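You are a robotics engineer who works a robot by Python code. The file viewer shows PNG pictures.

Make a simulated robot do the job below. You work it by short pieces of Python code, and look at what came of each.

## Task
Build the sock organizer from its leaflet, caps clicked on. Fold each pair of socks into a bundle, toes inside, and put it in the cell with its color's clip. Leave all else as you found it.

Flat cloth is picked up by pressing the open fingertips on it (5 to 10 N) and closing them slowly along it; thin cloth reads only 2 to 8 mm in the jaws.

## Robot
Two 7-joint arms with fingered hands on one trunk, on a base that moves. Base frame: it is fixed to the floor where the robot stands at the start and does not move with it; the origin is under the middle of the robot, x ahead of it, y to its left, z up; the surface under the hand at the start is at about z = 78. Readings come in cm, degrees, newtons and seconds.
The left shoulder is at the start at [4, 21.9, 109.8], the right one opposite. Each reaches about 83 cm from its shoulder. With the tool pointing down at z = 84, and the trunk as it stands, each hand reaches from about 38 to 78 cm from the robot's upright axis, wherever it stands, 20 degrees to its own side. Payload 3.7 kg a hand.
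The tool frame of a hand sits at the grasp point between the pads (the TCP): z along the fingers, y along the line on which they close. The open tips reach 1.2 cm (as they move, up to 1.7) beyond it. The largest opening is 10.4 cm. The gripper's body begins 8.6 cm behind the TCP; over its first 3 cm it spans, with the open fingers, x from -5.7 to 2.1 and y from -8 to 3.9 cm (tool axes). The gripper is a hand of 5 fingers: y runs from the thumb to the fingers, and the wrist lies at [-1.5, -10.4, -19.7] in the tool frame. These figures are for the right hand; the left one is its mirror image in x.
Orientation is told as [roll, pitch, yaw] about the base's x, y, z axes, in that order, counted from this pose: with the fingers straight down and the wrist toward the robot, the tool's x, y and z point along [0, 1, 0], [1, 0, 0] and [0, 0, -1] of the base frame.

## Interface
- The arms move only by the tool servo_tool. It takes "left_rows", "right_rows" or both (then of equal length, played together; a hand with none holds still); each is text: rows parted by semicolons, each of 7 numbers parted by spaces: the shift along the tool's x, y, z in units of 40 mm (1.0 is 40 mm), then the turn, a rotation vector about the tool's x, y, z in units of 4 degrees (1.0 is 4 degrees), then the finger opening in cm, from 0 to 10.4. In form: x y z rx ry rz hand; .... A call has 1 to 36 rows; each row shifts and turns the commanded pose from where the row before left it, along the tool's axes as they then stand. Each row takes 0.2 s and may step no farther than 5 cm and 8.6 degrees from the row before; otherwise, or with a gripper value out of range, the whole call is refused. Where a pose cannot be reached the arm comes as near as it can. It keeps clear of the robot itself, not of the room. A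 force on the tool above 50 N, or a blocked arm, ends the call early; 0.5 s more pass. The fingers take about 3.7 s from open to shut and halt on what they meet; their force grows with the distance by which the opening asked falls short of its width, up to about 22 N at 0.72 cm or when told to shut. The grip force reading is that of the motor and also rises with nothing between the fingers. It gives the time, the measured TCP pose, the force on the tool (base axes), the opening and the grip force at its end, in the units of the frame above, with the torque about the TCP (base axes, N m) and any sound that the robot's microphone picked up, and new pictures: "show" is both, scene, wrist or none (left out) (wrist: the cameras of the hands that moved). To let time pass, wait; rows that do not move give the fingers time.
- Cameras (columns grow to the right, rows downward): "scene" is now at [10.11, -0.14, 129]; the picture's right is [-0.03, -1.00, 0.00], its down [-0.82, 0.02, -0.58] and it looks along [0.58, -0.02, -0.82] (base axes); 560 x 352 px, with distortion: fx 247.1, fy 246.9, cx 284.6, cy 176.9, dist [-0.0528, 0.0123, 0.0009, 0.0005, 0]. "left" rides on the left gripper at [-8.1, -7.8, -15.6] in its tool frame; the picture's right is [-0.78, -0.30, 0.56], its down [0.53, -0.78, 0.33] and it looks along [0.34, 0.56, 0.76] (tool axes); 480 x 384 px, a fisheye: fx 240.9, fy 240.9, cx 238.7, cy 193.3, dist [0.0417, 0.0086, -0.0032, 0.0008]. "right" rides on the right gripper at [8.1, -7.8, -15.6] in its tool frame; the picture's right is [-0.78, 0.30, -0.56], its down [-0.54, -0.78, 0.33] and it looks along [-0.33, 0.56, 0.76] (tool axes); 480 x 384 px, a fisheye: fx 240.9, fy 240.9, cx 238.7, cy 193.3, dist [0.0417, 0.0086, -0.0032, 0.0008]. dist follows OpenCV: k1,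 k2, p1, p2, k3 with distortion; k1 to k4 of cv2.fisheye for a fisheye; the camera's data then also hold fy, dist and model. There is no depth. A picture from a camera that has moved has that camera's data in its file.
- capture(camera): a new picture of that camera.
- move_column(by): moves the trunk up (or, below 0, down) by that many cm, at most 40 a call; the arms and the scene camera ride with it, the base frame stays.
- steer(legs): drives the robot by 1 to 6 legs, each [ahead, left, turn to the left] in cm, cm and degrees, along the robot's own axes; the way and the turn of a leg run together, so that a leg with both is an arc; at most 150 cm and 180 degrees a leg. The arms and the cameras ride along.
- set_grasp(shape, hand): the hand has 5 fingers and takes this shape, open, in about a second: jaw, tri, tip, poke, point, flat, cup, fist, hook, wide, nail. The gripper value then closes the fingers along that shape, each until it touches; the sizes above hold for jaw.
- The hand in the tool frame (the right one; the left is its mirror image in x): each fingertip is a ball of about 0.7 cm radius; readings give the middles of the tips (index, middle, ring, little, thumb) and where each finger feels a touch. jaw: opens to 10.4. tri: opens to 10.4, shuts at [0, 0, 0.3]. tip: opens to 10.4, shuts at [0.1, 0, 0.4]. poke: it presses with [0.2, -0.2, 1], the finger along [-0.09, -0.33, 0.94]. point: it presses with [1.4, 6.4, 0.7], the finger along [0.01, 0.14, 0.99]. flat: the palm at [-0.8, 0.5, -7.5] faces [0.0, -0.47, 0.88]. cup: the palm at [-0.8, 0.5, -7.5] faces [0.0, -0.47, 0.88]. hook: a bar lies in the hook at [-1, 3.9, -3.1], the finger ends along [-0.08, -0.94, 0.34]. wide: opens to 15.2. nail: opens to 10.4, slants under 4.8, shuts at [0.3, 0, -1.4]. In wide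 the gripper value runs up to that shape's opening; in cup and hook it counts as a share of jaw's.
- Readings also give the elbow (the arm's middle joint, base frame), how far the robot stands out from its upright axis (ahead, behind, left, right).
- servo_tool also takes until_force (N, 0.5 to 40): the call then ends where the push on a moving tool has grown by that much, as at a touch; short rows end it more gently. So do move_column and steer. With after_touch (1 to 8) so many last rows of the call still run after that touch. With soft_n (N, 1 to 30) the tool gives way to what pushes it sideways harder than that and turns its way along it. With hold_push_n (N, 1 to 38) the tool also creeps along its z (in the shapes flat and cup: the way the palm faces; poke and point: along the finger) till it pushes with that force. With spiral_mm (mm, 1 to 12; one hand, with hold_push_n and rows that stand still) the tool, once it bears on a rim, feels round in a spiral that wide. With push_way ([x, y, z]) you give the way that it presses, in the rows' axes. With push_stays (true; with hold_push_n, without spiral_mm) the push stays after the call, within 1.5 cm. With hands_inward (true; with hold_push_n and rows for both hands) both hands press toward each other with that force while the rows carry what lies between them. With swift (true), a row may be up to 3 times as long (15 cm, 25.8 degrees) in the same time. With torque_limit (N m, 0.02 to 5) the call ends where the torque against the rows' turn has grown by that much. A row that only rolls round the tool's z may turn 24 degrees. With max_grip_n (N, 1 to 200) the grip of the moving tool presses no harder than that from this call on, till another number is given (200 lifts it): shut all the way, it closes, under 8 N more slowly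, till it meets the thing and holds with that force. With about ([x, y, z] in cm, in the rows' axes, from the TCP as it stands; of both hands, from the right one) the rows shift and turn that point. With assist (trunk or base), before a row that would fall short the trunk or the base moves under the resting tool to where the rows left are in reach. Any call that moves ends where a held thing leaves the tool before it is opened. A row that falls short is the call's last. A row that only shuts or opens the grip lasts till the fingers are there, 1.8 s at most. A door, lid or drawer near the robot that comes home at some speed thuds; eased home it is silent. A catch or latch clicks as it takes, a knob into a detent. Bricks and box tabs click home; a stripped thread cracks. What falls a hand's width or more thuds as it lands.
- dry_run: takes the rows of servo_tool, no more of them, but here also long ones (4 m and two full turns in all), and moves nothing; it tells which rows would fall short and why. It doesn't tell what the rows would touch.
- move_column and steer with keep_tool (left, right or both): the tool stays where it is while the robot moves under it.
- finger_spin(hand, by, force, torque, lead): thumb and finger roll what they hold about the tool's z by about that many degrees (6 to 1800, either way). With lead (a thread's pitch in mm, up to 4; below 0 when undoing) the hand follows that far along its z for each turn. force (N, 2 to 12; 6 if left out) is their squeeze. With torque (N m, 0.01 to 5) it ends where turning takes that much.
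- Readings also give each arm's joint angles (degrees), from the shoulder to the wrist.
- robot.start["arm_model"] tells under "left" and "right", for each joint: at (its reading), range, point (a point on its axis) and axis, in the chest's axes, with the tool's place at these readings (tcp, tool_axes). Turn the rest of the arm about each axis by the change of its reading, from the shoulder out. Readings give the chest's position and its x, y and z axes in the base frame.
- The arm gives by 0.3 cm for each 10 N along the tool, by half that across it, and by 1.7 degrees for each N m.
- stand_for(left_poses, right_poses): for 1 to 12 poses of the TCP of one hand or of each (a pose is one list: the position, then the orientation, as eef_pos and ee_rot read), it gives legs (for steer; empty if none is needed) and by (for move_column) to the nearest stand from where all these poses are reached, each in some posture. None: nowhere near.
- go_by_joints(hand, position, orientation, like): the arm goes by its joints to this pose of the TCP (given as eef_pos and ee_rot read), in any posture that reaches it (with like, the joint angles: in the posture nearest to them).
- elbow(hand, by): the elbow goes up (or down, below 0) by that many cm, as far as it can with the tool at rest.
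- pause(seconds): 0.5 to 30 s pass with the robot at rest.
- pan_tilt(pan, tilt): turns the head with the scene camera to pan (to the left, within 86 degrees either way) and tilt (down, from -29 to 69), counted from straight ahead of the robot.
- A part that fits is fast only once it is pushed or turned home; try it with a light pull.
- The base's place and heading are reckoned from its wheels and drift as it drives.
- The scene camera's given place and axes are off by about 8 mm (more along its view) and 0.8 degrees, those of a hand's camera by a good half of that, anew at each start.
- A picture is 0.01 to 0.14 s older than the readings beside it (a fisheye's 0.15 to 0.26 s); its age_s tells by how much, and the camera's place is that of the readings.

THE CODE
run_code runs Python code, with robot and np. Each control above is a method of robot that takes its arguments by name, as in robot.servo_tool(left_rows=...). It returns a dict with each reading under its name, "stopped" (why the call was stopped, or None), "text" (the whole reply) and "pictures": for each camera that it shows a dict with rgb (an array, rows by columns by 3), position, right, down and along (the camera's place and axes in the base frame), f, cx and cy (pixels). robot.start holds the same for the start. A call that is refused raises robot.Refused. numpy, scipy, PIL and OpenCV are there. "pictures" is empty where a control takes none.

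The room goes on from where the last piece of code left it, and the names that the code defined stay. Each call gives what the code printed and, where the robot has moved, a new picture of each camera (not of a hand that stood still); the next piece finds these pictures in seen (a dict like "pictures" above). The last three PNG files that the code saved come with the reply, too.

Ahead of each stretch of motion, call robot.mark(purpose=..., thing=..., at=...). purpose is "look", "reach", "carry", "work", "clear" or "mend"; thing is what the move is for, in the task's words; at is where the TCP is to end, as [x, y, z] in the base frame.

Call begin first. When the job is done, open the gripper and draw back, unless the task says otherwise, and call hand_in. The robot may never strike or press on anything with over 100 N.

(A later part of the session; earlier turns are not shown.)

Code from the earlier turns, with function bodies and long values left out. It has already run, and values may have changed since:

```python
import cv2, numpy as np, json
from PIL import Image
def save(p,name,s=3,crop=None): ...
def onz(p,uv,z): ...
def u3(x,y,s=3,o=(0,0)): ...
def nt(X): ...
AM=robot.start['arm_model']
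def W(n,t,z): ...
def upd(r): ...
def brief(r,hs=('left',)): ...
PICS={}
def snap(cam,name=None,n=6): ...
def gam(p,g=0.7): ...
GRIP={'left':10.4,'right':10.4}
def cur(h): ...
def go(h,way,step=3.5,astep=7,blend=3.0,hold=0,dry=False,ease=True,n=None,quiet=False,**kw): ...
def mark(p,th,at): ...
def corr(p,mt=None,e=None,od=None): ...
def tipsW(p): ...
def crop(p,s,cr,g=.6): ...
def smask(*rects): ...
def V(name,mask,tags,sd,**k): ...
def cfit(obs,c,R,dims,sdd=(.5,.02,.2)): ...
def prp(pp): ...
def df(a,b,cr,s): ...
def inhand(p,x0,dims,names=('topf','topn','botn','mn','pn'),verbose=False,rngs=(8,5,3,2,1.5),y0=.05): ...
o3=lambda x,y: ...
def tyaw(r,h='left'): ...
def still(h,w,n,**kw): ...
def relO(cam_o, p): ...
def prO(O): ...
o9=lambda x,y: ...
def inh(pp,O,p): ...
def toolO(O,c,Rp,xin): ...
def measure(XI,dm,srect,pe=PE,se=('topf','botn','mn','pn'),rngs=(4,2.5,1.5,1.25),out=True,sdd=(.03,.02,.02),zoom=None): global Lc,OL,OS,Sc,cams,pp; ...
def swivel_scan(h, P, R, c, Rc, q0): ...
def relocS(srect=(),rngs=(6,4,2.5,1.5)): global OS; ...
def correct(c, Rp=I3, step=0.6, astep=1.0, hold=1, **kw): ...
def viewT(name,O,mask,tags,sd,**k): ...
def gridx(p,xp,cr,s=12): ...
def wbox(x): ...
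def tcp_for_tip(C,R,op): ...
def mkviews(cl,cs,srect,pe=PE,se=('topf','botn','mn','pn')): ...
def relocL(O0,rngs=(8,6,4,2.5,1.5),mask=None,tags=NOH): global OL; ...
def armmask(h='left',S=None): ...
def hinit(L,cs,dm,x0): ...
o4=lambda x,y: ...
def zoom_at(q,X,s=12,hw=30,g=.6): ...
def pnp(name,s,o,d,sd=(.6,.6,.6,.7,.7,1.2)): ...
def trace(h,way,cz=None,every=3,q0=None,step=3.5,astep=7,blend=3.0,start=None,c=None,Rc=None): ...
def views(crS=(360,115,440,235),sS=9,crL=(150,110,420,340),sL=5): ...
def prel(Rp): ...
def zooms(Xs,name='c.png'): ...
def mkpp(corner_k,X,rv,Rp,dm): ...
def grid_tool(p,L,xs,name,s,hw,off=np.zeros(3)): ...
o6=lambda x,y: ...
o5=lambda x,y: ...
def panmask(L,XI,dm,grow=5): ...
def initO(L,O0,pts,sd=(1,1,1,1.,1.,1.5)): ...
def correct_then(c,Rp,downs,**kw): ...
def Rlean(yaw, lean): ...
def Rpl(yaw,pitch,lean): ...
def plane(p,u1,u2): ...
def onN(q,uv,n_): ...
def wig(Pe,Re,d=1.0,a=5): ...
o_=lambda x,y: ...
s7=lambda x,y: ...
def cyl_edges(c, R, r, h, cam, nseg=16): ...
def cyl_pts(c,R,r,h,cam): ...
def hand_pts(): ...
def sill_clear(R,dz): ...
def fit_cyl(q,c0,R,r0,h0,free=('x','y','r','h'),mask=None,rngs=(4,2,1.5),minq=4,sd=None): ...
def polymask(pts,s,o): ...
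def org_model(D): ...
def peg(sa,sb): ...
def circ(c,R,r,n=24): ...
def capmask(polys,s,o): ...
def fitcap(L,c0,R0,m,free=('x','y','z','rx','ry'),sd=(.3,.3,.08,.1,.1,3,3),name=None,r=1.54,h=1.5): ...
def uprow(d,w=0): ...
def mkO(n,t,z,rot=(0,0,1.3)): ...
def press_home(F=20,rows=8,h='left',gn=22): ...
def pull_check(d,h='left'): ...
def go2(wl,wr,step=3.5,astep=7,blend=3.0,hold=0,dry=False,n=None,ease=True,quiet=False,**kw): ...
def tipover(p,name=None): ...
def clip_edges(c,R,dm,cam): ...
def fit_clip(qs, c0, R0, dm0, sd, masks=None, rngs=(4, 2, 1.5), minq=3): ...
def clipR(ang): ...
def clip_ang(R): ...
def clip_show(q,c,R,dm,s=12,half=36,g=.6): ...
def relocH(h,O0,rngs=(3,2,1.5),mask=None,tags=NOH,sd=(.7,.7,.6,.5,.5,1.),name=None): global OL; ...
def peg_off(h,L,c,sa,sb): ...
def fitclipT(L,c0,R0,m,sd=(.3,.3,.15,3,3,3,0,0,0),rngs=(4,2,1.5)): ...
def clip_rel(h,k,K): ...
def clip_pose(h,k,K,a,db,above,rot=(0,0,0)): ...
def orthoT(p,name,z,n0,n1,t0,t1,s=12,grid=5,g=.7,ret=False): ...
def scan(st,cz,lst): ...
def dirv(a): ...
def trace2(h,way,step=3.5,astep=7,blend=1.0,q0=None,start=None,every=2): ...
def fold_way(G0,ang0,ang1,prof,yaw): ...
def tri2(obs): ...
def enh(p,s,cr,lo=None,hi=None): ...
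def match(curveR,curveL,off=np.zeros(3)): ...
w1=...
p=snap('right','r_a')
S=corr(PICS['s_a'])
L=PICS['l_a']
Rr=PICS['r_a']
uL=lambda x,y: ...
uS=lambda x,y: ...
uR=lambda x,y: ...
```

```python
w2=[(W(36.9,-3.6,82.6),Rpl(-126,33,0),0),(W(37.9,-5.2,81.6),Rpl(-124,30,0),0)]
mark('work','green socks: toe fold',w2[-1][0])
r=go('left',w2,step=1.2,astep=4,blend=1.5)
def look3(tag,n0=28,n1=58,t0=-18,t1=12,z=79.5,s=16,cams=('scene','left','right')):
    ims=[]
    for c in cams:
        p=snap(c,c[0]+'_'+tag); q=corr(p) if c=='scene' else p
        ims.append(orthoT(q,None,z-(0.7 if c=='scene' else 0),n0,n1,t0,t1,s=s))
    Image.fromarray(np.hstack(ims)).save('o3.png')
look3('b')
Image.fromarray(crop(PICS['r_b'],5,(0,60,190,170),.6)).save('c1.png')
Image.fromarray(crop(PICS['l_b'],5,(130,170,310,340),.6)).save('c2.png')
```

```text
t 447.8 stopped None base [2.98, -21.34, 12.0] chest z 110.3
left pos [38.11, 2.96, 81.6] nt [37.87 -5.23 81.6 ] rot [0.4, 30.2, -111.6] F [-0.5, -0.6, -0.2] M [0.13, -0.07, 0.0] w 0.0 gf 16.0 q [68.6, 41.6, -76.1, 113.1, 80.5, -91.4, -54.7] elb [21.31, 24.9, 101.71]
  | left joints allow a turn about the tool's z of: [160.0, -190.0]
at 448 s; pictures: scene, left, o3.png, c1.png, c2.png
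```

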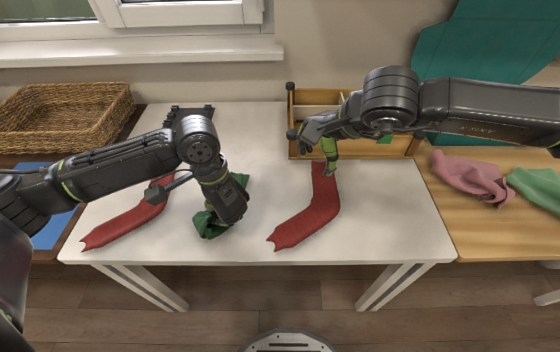

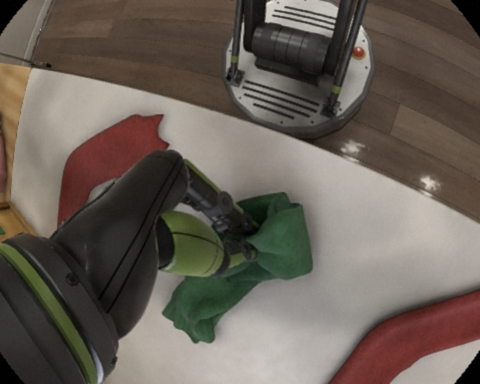

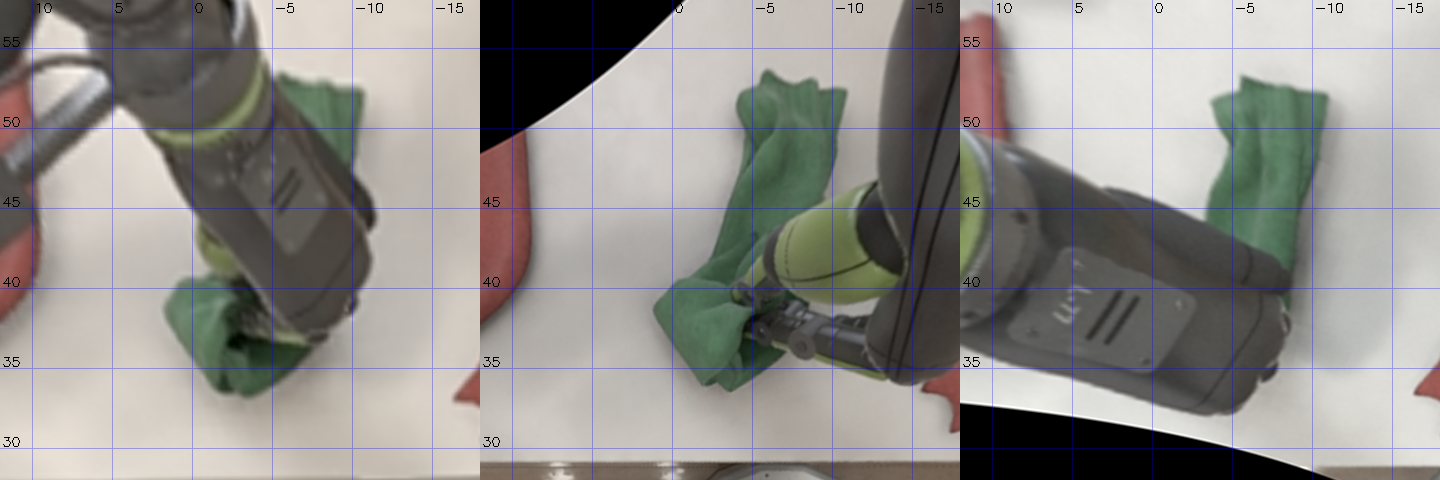

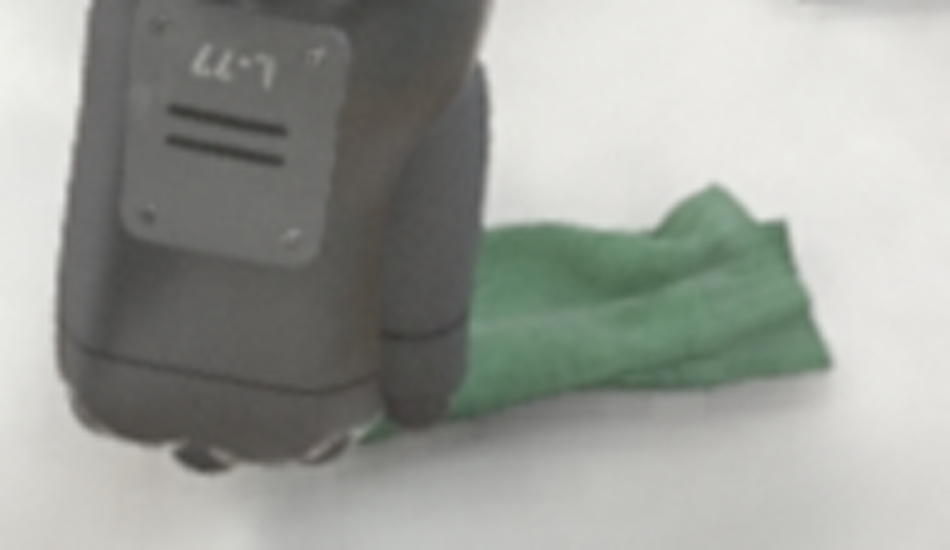

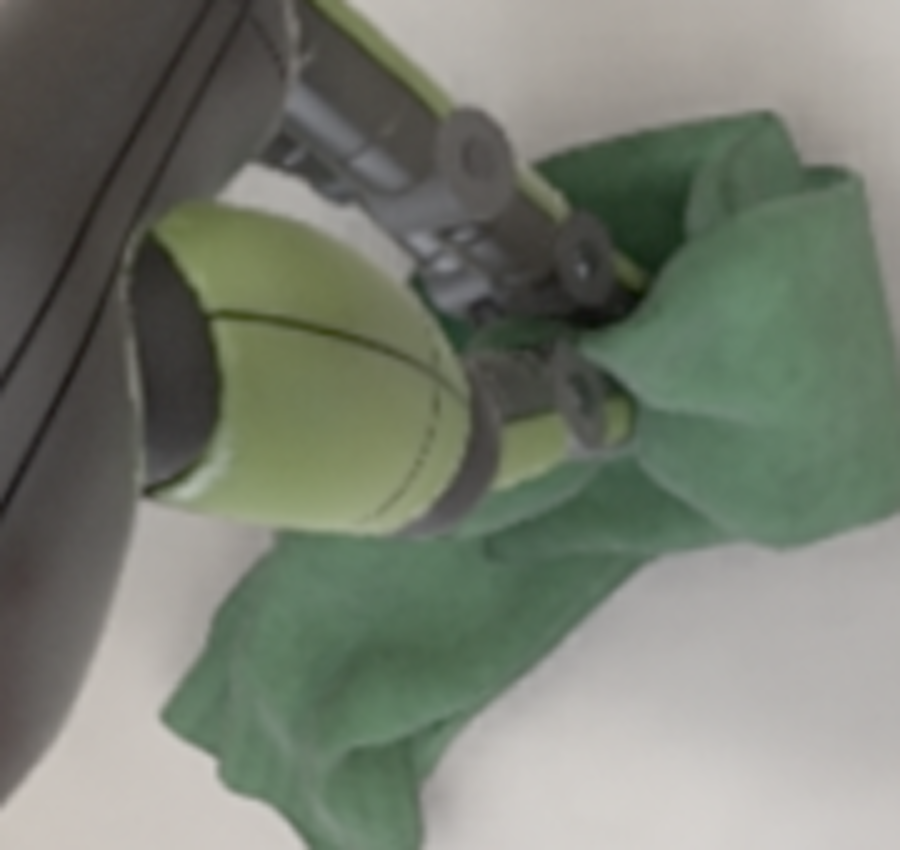

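```python
P,R=cur('left')[:2]
G=W(50.3,-7.2,79.9)
wa=[(P-R[:,2]*3.5,R,3.2),(W(44,-6,87.5),Rpl(-112,15,5),4.5),(G+[0,0,5],Rpl(-101,0,12),5.4)]
wb=[(G,Rpl(-101,0,12),5.4)]
wc=fold_way(G,169,158,[(0.6,2.5,0),(3,5.2,-20),(6.5,6,-42),(10,5,-58),(12.5,3.6,-65)],-105)
q=trace2('left',wa+wb+wc,step=2.5,astep=6,every=2)
```

```text
0 [38. -6. 82.] [ 69  41 -76 113  81 -92 -54] err 0.00 mg 23 elb [ 26.  20. 102.] wr [ 38.  -7. 105.] cam [ 30.  -2. 100.]
2 [38. -7. 85.] [ 72  40 -73 110  87 -94 -52] err 0.01 mg 21 elb [ 27.  19. 103.] wr [ 40.  -7. 107.] cam [ 31.  -3. 103.]
4 [42. -6. 87.] [ 73  38 -69  96  95 -94 -57] err 0.01 mg 21 elb [ 28.  18. 103.] wr [ 46.  -4. 109.] cam [ 37.  -1. 104.]
6 [46. -6. 87.] [ 72  34 -66  80 100 -94 -61] err 0.02 mg 21 elb [ 29.  17. 103.] wr [ 52.  -1. 108.] cam [ 42.   0. 104.]
8 [49. -7. 85.] [ 72  28 -64  62 104 -94 -67] err 0.03 mg 21 elb [ 30.  14. 102.] wr [ 57.   1. 105.] cam [ 46.   1. 102.]
10 [50. -7. 81.] [ 69  26 -64  54 104 -92 -72] err 0.01 mg 23 elb [ 30.  12. 101.] wr [ 58.   2. 100.] cam [47.  1. 98.]
12 [50. -7. 82.] [ 66  31 -63  65 102 -87 -73] err 0.02 mg 28 elb [ 29.  15. 100.] wr [ 55.   2. 101.] cam [45.  2. 98.]
14 [49. -7. 83.] [ 63  39 -60  82 100 -79 -73] err 0.02 mg 36 elb [ 26.  19. 100.] wr [ 51.   3. 103.] cam [41.  3. 98.]
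16 [47. -7. 85.] [ 58  48 -57  97  97 -69 -73] err 0.02 mg 46 elb [22. 23. 99.] wr [ 45.   5. 104.] cam [37.  4. 97.]
18 [46. -6. 85.] [ 51  56 -54 109  94 -57 -75] err 0.02 mg 35 elb [18. 26. 99.] wr [ 40.   6. 103.] cam [33.  5. 95.]
20 [44. -5. 86.] [ 43  64 -52 119  90 -43 -80] err 0.02 mg 25 elb [ 14.  28. 100.] wr [ 35.   8. 101.] cam [30.  7. 92.]
22 [42. -4. 85.] [ 32  73 -52 126  89 -24 -90] err 0.04 mg 18 elb [  9.  30. 102.] wr [30. 10. 98.] cam [27.  8. 88.]
24 [39. -3. 84.] [  13   78  -44  129  106   -8 -121] err 0.40 mg 15 elb [  6.  31. 103.] wr [26. 12. 94.] cam [24.  9. 84.]
25 [39. -3. 84.] [   0   77  -32  128  115   -9 -134] err 0.26 mg 16 elb [  4.  31. 102.] wr [25. 12. 93.] cam [24. 10. 83.]
at 448 s; pictures: none, as the robot has not moved
```

```python
mark('clear','green socks: toe fold',P-R[:,2]*3.5)
r=upd(robot.servo_tool(left_rows='0 0 0 0 0 0 1.5;0 0 -0.06 0 0 0 3.0')); GRIP['left']=3.0
P,R=cur('left')[:2]
mark('reach','green socks: cuffs',G+[0,0,6])
wa=[(P+[0,0,3.8]-R[:,2]*1.0,R,3.2),(W(44,-6,87.8),Rpl(-112,15,5),4.5),(G+[0,0,6],Rpl(-101,0,12),5.4)]
r=go('left',wa,step=2.5,astep=6,blend=2)
look3('c')
Image.fromarray(crop(PICS['r_c'],5,(0,60,190,170),.6)).save('c1.png')
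save(gam(PICS['l_c'],.6),'c2.png',2)
```

```text
t 452.0 stopped None base [2.98, -21.34, 12.0] chest z 110.3
left pos [50.71, 3.65, 85.74] nt [50.32 -7.24 85.74] rot [-12.3, 0.0, -88.7] F [-0.5, -0.6, -0.2] M [0.1, -0.05, 0.02] w 5.26 gf 0.0 q [71.9, 26.8, -62.4, 57.7, 104.9, -96.0, -66.7] elb [27.1, 19.2, 102.21]
  | left joints allow a turn about the tool's z of: [30.0, -230.0]
at 452 s; pictures: scene, left, o3.png, c1.png, c2.png
```

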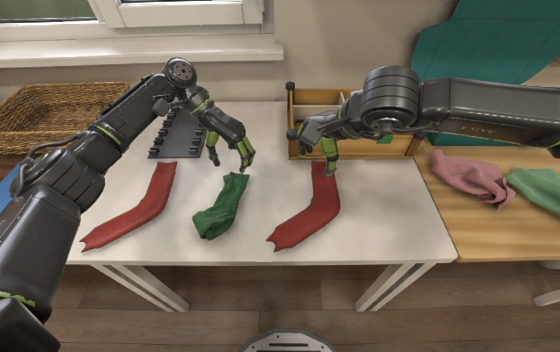

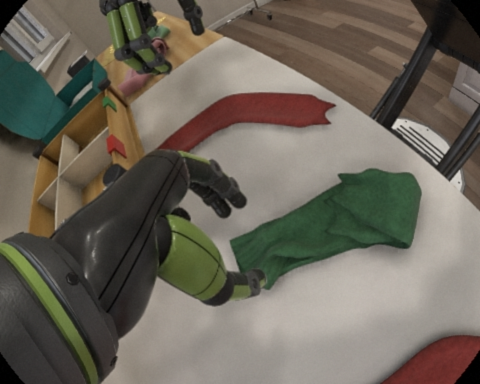

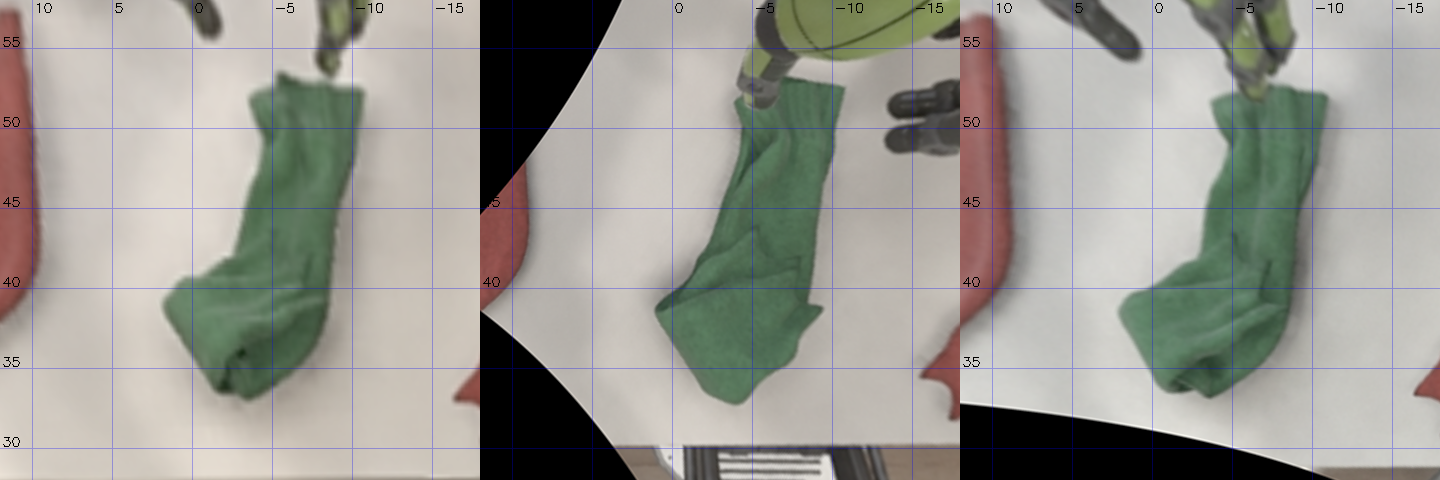

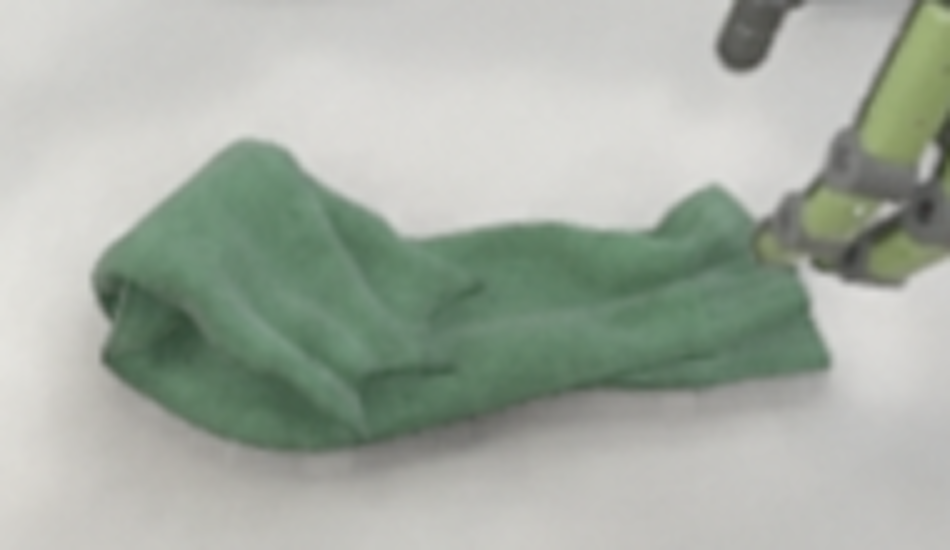

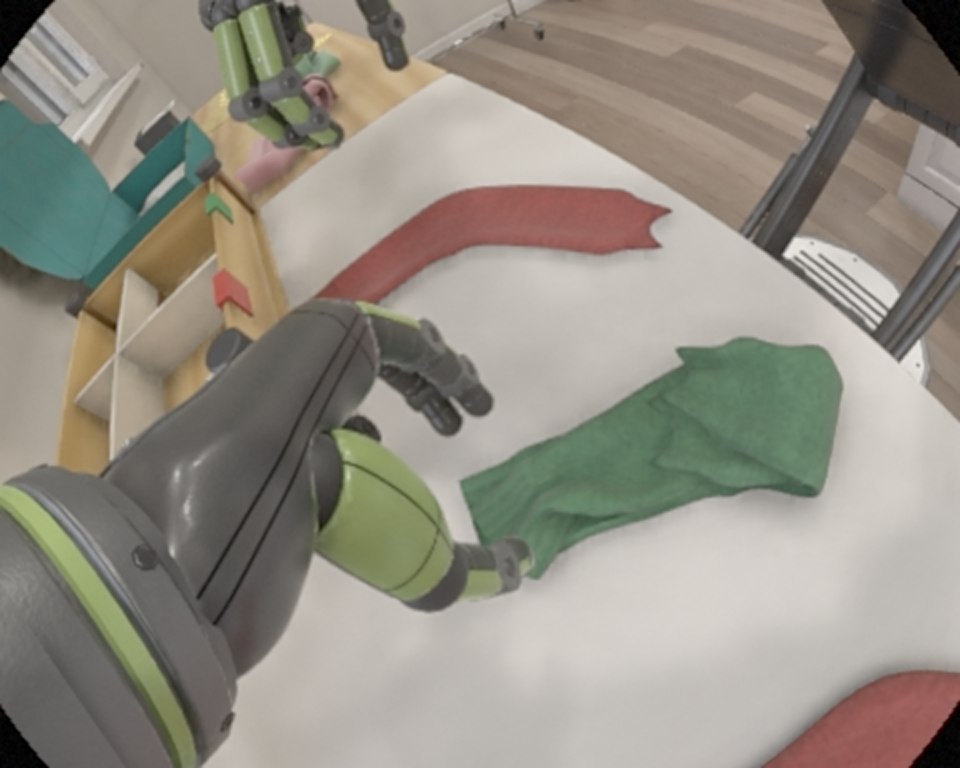

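```python
Image.fromarray(enh(crop(PICS['l_c'],9,(220,205,330,300),.6))).save('c1.png') if True else None
Image.fromarray(enh(crop(PICS['r_b'],12,(100,85,175,145),.6))).save('c2.png')
Image.fromarray(enh(crop(PICS['l_b'],10,(155,265,250,350),.6))).save('c3.png')
L=PICS['l_c']; print([nt(x) for x in tipsW(L)])
```

```text
Traceback (most recent call last):
  File "code246", line 1, in <module>
    Image.fromarray(enh(crop(PICS['l_c'],9,(220,205,330,300),.6))).save('c1.png') if True else None
                    ~~~^^^^^^^^^^^^^^^^^^^^^^^^^^^^^^^^^^^^^^^^^^
TypeError: enh() missing 2 required positional arguments: 's' and 'cr'
at 452 s; pictures: none, as the robot has not moved
```

```python
def enhg(p,s,cr,lo=25,hi=130,ch=1):
    x0,y0,x1,y1=cr; a=p['avg'][y0:y1,x0:x1,ch]
    a=cv2.resize(np.ascontiguousarray(a),None,fx=s,fy=s,interpolation=cv2.INTER_CUBIC)
    return np.clip((a-lo)/(hi-lo)*255,0,255).astype(np.uint8)
Image.fromarray(enhg(PICS['l_c'],9,(220,205,330,300),30,110)).save('c1.png')
Image.fromarray(enhg(PICS['r_b'],12,(100,85,175,145),40,120)).save('c2.png')
Image.fromarray(enhg(PICS['l_b'],10,(155,265,250,350),30,110)).save('c3.png')
L=PICS['l_c']; print([nt(x) for x in tipsW(L)])
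```

```text
[array([ 48.74, -10.27,  85.42]), array([ 50.5 , -10.73,  85.21]), array([54.  , -7.15, 90.57]), array([55.31, -7.38, 91.01]), array([50.96, -3.92, 85.47])]
at 452 s; pictures: c1.png, c2.png, c3.png
```

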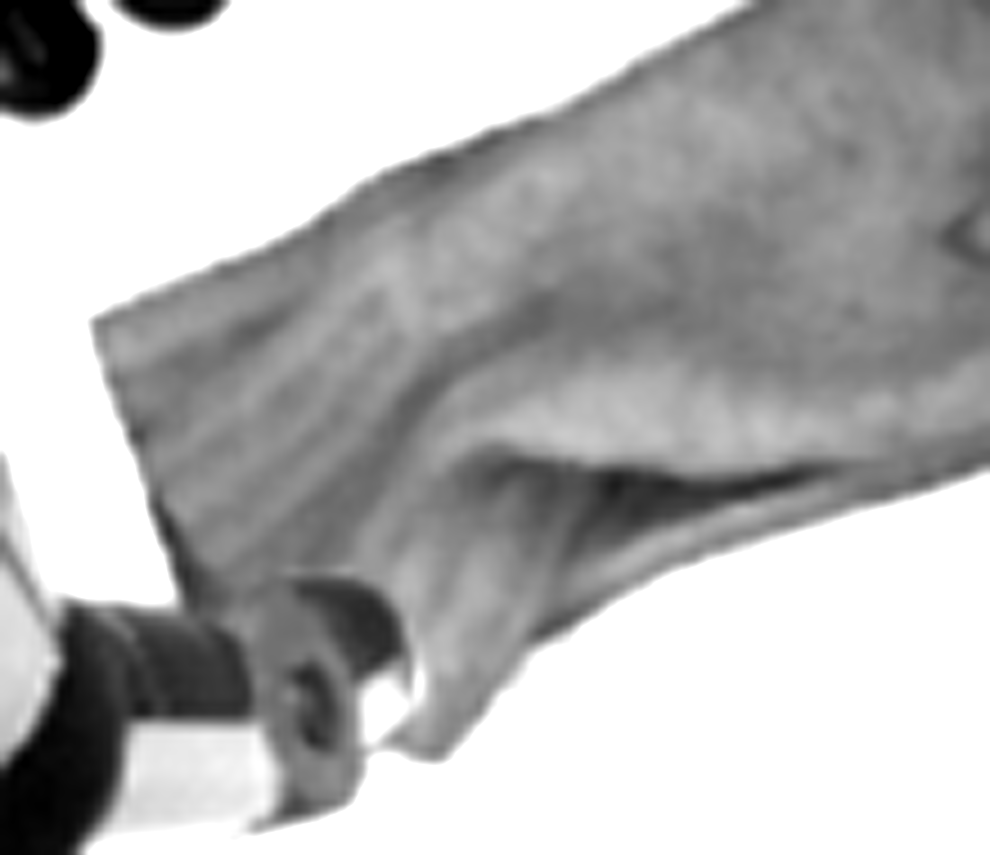

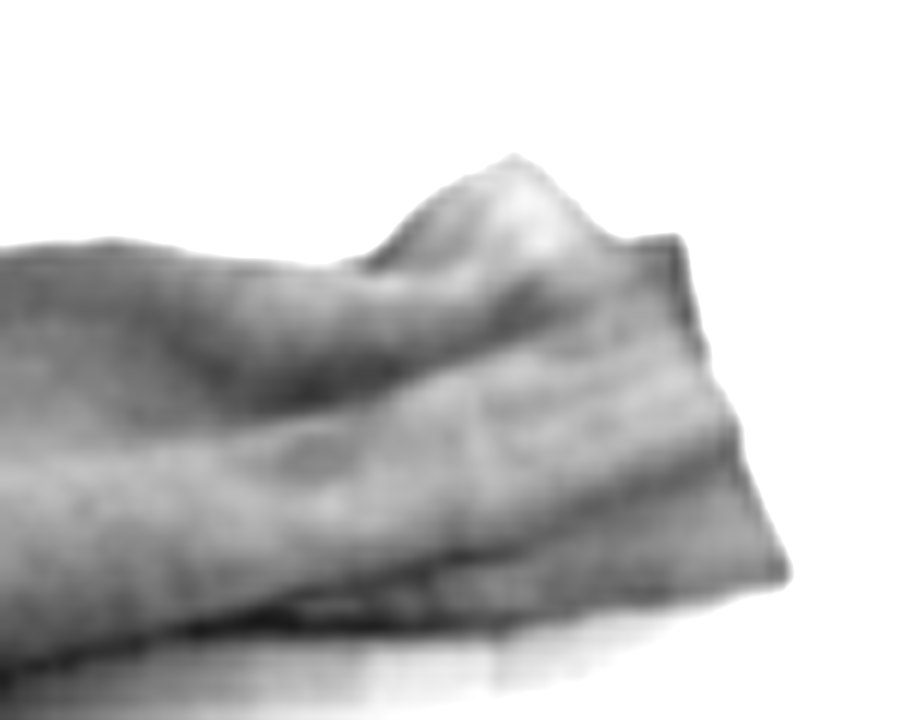

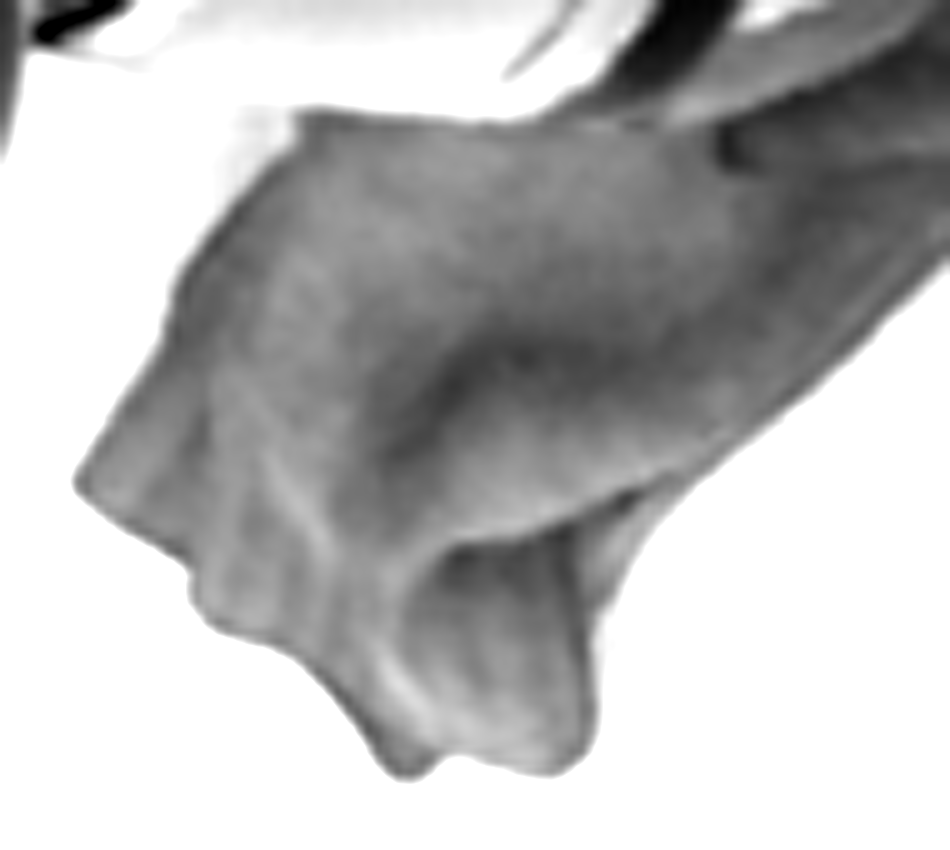

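```python
def pinch(h,w0,N=7,still=5,mg=22):
    R=cur(h)[1]; pw=[float(v) for v in R.T@np.array([0,0,-1.])]
    ws=[w0]*still+[w for w in np.arange(w0-.4,1.15,-.4)]+[.6,0,0]
    r=upd(robot.servo_tool(**{h+'_rows':';'.join('0 0 0 0 0 0 %.2f'%w for w in ws)},hold_push_n=N,push_way=pw,max_grip_n=mg)); GRIP[h]=0; brief(r,(h,)); return r
G=W(50.3,-7.5,80.1)
mark('reach','green socks: cuffs',G)
r=go('left',[(G+[0,0,2],Rpl(-101,0,12),4.4),(G,Rpl(-101,0,12),4.4)],step=1.8,astep=6,blend=1)
mark('work','green socks: pinch cuffs',G-[0,0,.5])
r=pinch('left',4.4)
look3('d')
Image.fromarray(crop(snap('right','r_d'),5,(0,60,190,170),.6)).save('c1.png')
Image.fromarray(crop(PICS['l_d'],4,(170,150,390,330),.6)).save('c2.png')
```

```text
t 453.6 stopped None base [2.98, -21.34, 12.0] chest z 110.35
left pos [50.81, 3.38, 80.15] nt [50.36 -7.52 80.15] rot [-11.9, 0.2, -88.8] F [-0.6, -0.1, 0.0] M [0.05, -0.07, 0.05] w 4.46 gf 0.0 q [67.9, 25.4, -64.7, 54.3, 103.4, -91.2, -72.0] elb [26.9, 18.29, 100.1]
  | left joints allow a turn about the tool's z of: [30.0, -220.0]
t 459.3 stopped None base [2.98, -21.34, 12.0] chest z 110.33
left pos [50.85, 3.28, 79.45] nt [50.38 -7.63 79.45] rot [-11.6, 0.0, -88.8] F [0.5, -1.8, 7.8] M [0.02, -0.06, -0.02] w 1.12 gf 22.0 q [67.2, 24.9, -64.4, 53.3, 102.9, -90.7, -73.1] elb [26.91, 18.1, 99.7]
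  | left_mean force: [-0.1, -1.02, 6.07]
  | left_touch: [-, [1.23, 0.76, 0.94], -, -, -]
  | right_mean force: [0.26, 0.34, 0.15]
  | left joints allow a turn about the tool's z of: [30.0, -220.0]
at 459 s; pictures: scene, left, o3.png, c1.png, c2.png
```

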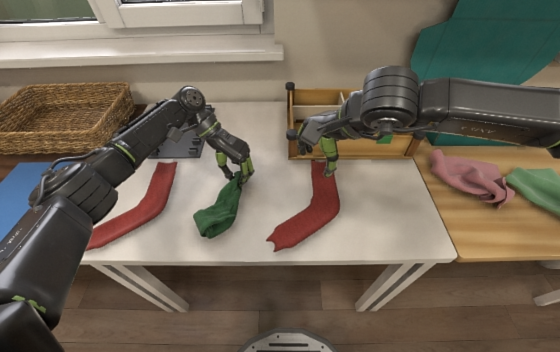

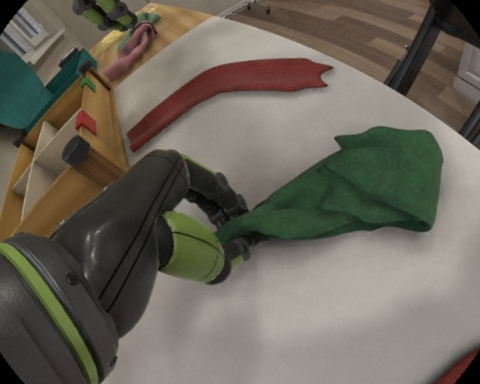

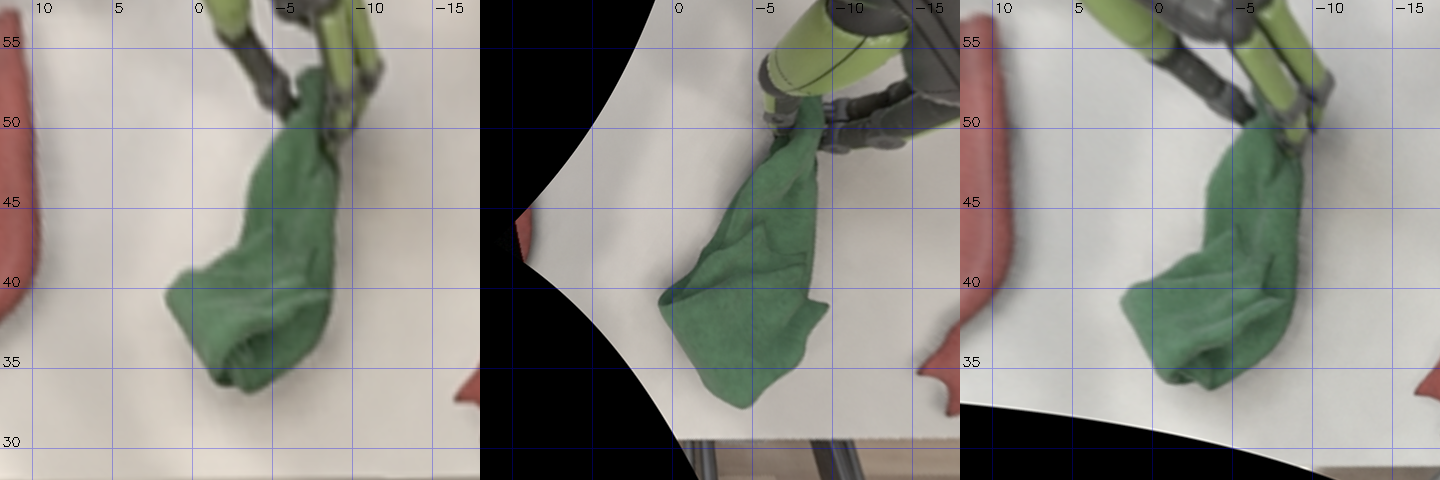

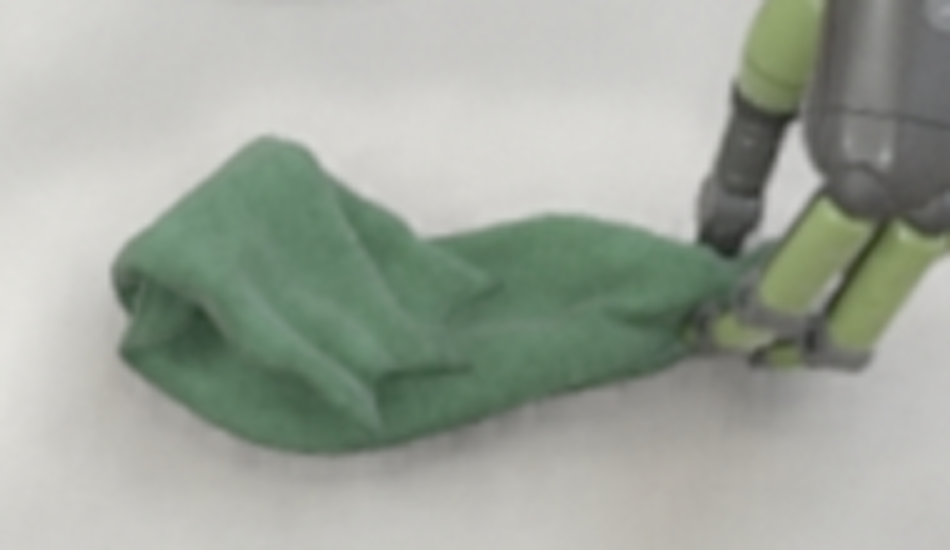

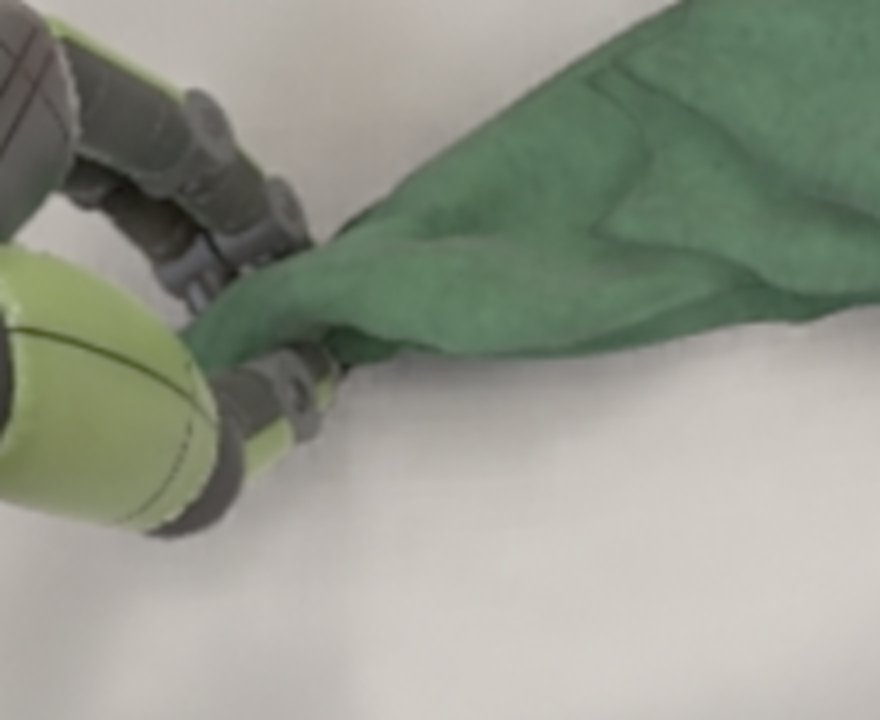

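```python
G0=cur('left')[0].copy()
prof=[(0.3,1.5,8),(1.2,3.6,-5),(3.2,5.6,-24),(6.0,6.4,-42),(9.5,5.6,-54),(12.2,4.2,-58)]
wc=fold_way(G0,169,157,prof,-104)
for w in wc: print(nt(w[0]))
mark('work','green socks: cuff fold',wc[-1][0])
r=go('left',wc[:4],step=1.6,astep=6,blend=1.5)
look3('e')
Image.fromarray(crop(PICS['r_e'],5,(0,50,190,170),.6)).save('c1.png')
Image.fromarray(crop(PICS['l_e'],4,(150,130,370,330),.6)).save('c2.png')
```

```text
[50.09 -7.57 80.95]
[49.21 -7.37 83.05]
[47.28 -6.85 85.05]
[44.64 -5.88 85.85]
[41.47 -4.33 85.05]
[39.15 -2.86 83.65]
t 462.2 stopped None base [2.98, -21.34, 12.0] chest z 110.27
left pos [44.81, 3.87, 85.52] nt [44.61 -5.76 85.52] rot [41.6, 0.1, -91.6] F [-0.5, -0.5, 0.0] M [0.1, -0.05, 0.07] w 0.68 gf 21.7 q [44.1, 63.0, -52.7, 118.6, 86.9, -43.3, -76.4] elb [8.3, 30.3, 99.79]
  | left joints allow a turn about the tool's z of: [210.0, -120.0]
at 462 s; pictures: scene, left, o3.png, c1.png, c2.png
```

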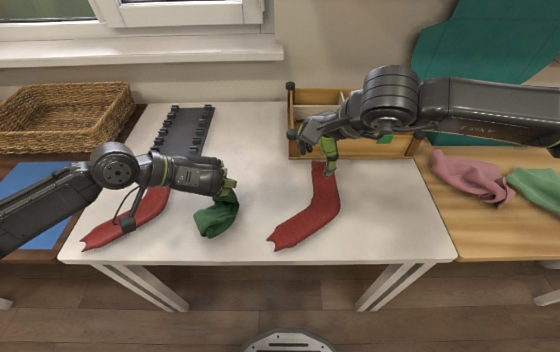

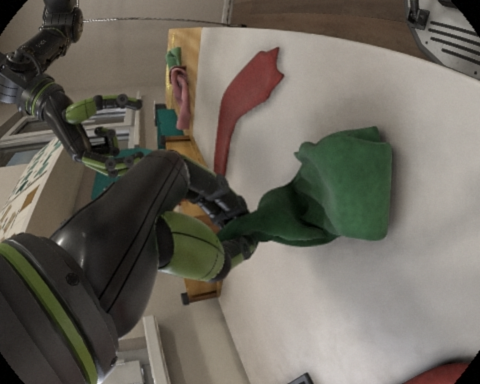

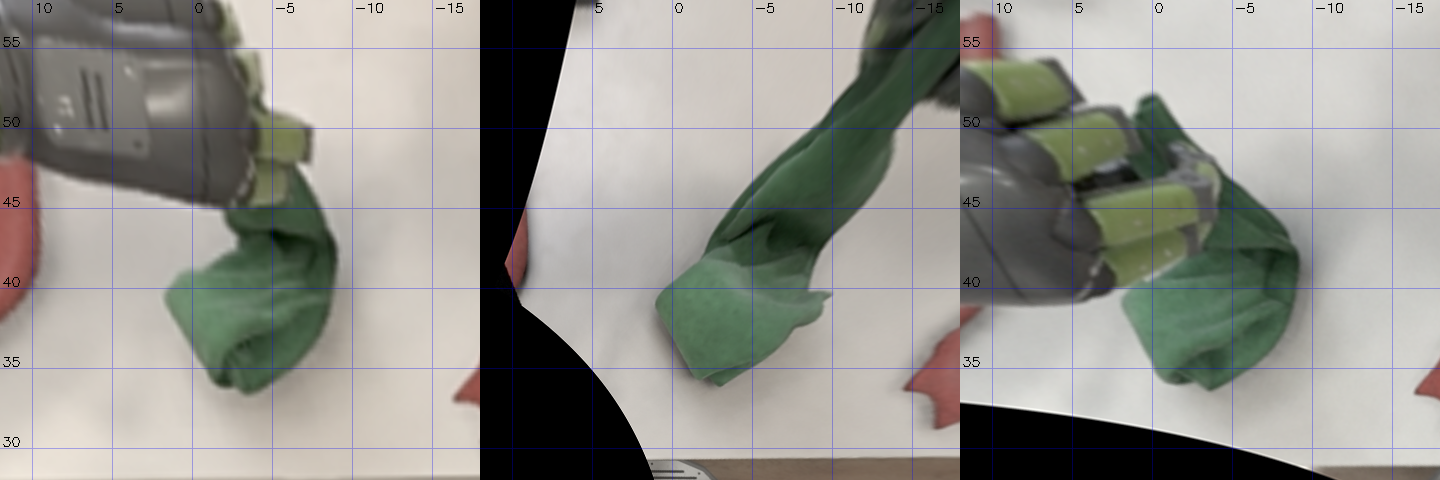

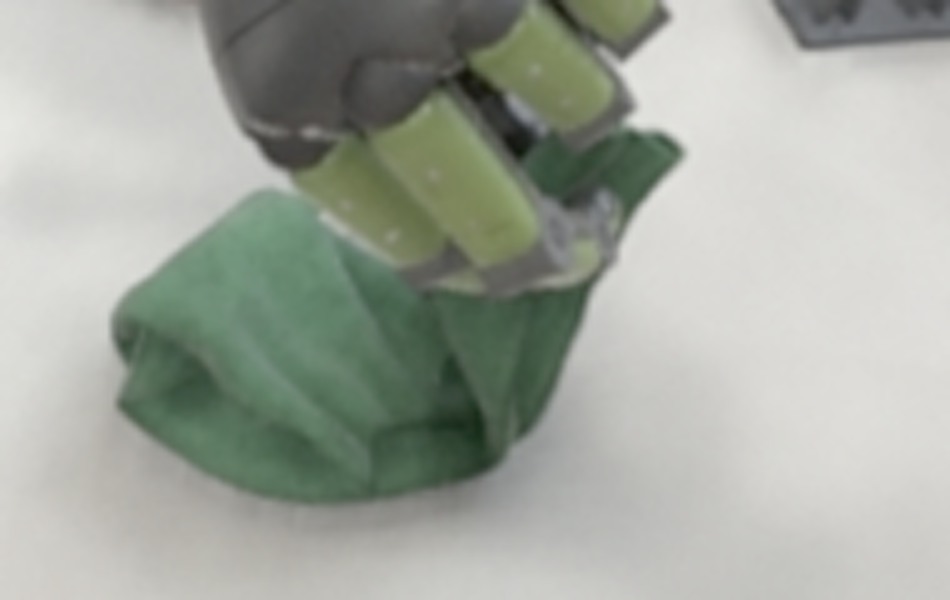

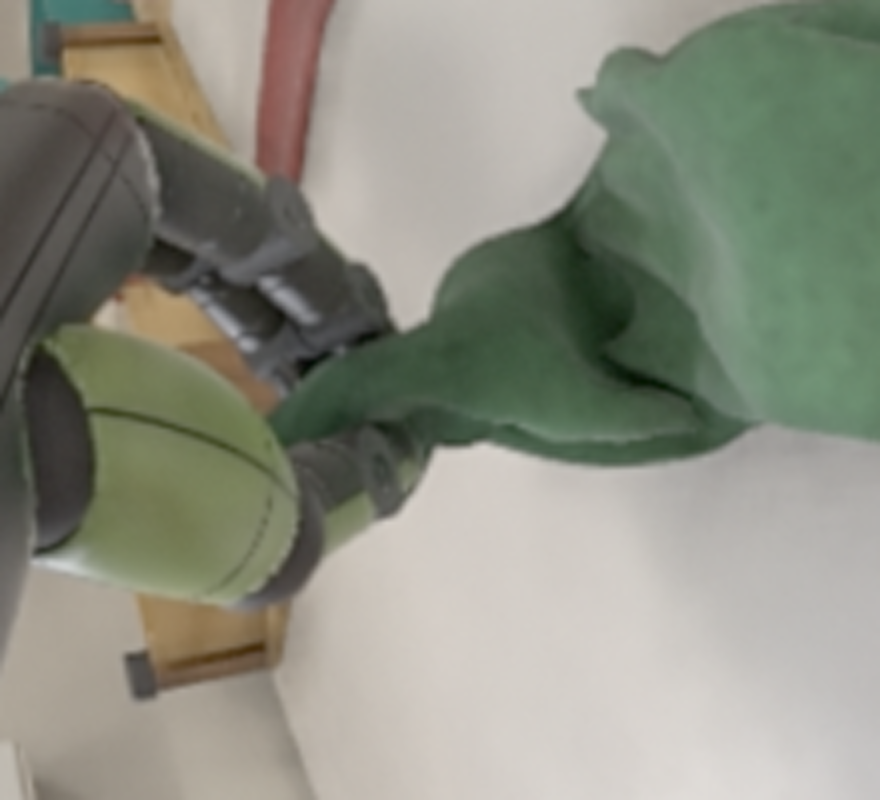

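```python
for yaw,pit,le in [(-104,0,-70),(-115,0,-72),(-95,0,-72),(-115,15,-75),(-115,-12,-72)]:
    print(yaw,pit,le)
    way=[(W(41.6,-4.6,85.2),Rpl((yaw-104)/2,pit/2,(le-42)/2),0),(W(38.8,-3.2,83.6),Rpl(yaw,pit,le),0)]
    trace2('left',way,step=1.6,astep=5,every=3)
print(AM['left']['range'])
```

```text
-104 0 -70
0 [44. -6. 85.] [ 43  64 -53 119  87 -41 -78] err 0.01 mg 25 elb [ 14.  28. 100.] wr [ 35.   7. 101.] cam [30.  6. 91.]
3 [42. -5. 85.] [ 31  74 -53 127  83 -19 -86] err 0.02 mg 17 elb [  9.  30. 102.] wr [29.  9. 97.] cam [26.  7. 87.]
6 [39. -3. 84.] [ 30  80 -68 129  71   5 -90] err 0.36 mg 15 elb [  7.  31. 104.] wr [24. 11. 92.] cam [24.  8. 82.]
7 [39. -3. 84.] [ 32  81 -72 128  65   8 -85] err 0.12 mg 16 elb [  7.  31. 105.] wr [24. 11. 92.] cam [24.  9. 81.]
-115 0 -72
0 [44. -6. 85.] [ 43  64 -53 119  88 -41 -79] err 0.01 mg 25 elb [ 14.  28. 100.] wr [ 35.   8. 101.] cam [30.  6. 91.]
3 [42. -5. 85.] [  31   72  -50  123   98  -26 -102] err 0.06 mg 21 elb [ 10.  30. 101.] wr [31. 10. 98.] cam [28.  8. 87.]
6 [40. -4. 84.] [  -1   70  -25  122  128  -24 -150] err 0.11 mg 22 elb [ 4. 30. 99.] wr [27. 13. 93.] cam [27. 11. 82.]
8 [39. -3. 84.] [ -10   66  -16  121  133  -28 -162] err 0.02 mg 10 elb [ 2. 29. 97.] wr [27. 14. 91.] cam [26. 11. 81.]
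-95 0 -72
0 [44. -6. 85.] [ 43  64 -53 119  86 -41 -77] err 0.01 mg 25 elb [ 14.  28. 100.] wr [ 35.   7. 101.] cam [30.  6. 91.]
3 [42. -5. 85.] [ 30  72 -51 129  67 -22 -69] err 0.05 mg 15 elb [  9.  30. 101.] wr [29.  8. 98.] cam [26.  6. 87.]
6 [40. -4. 84.] [ -7  68 -25 133  35 -11 -59] err 0.07 mg 11 elb [ 3. 29. 98.] wr [23.  9. 93.] cam [23.  6. 82.]
8 [39. -3. 84.] [-16  64 -19 133  29  -8 -61] err 0.01 mg 11 elb [ 0. 29. 96.] wr [22.  9. 91.] cam [22.  6. 81.]
-115 15 -75
0 [44. -6. 85.] [ 43  64 -53 119  87 -42 -78] err 0.01 mg 25 elb [ 14.  28. 100.] wr [ 35.   7. 101.] cam [30.  6. 91.]
3 [42. -5. 85.] [ 36  71 -53 126  84 -29 -90] err 0.02 mg 18 elb [ 10.  30. 101.] wr [31.  9. 99.] cam [28.  8. 88.]
6 [40. -4. 84.] [  25   77  -53  128   97  -14 -122] err 0.16 mg 16 elb [  7.  31. 103.] wr [27. 11. 95.] cam [27. 10. 85.]
9 [39. -3. 84.] [   0   75  -31  126  123  -15 -163] err 0.06 mg 9 elb [  4.  31. 101.] wr [25. 12. 93.] cam [27. 12. 82.]
-115 -12 -72
0 [44. -6. 85.] [ 42  64 -52 119  89 -41 -79] err 0.01 mg 25 elb [ 14.  28. 100.] wr [ 35.   8. 101.] cam [30.  6. 91.]
3 [42. -5. 85.] [  26   71  -44  121  109  -26 -111] err 0.09 mg 23 elb [  9.  30. 100.] wr [31. 11. 97.] cam [28.  8. 87.]
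6 [40. -4. 84.] [  -7   63  -16  118  134  -32 -152] err 0.05 mg 20 elb [ 3. 28. 95.] wr [28. 14. 91.] cam [26. 10. 81.]
8 [39. -3. 84.] [ -13   58  -10  115  138  -38 -161] err 0.01 mg 11 elb [ 1. 27. 93.] wr [27. 15. 89.] cam [26. 10. 79.]
[[-66.0, 170.0], [-23.0, 147.0], [-147.0, 147.0], [2.0, 144.0], [-164.0, 164.0], [-115.0, 115.0], [-172.0, 172.0]]
at 462 s; pictures: none, as the robot has not moved
```

```python
way=[(W(41.6,-4.7,85.3),Rpl(-109,2,-56),0),(W(38.8,-3.3,83.7),Rpl(-113,3,-68),0)]
go('left',way,step=1.4,astep=4,blend=1.5,dry=True)
r=go('left',way,step=1.4,astep=4,blend=1.5)
look3('f')
Image.fromarray(crop(PICS['r_f'],5,(0,50,190,170),.6)).save('c1.png')
Image.fromarray(crop(PICS['l_f'],4,(150,130,370,330),.6)).save('c2.png')
```

```text
10 every row is in reach
left fingertips at the last pose, as now bent (base frame): [[38.4, 3.8, 82.7], [39.0, 3.9, 84.2], [33.5, 6.1, 88.4], [33.6, 6.2, 89.7], [38.9, 5.6, 83.5]]
t 465.3 stopped None base [2.98, -21.34, 12.0] chest z 110.35
left pos [38.6, 4.99, 83.64] nt [38.78 -3.35 83.64] rot [68.2, 3.1, -100.6] F [-0.2, -0.5, -0.4] M [0.05, -0.05, 0.1] w 0.61 gf 21.8 q [0.4, 74.6, -30.1, 124.8, 130.1, -18.0, -154.8] elb [-2.18, 30.9, 101.01]
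  | left joints allow a turn about the tool's z of: [180.0, -140.0]
at 466 s; pictures: scene, left, o3.png, c1.png, c2.png
```

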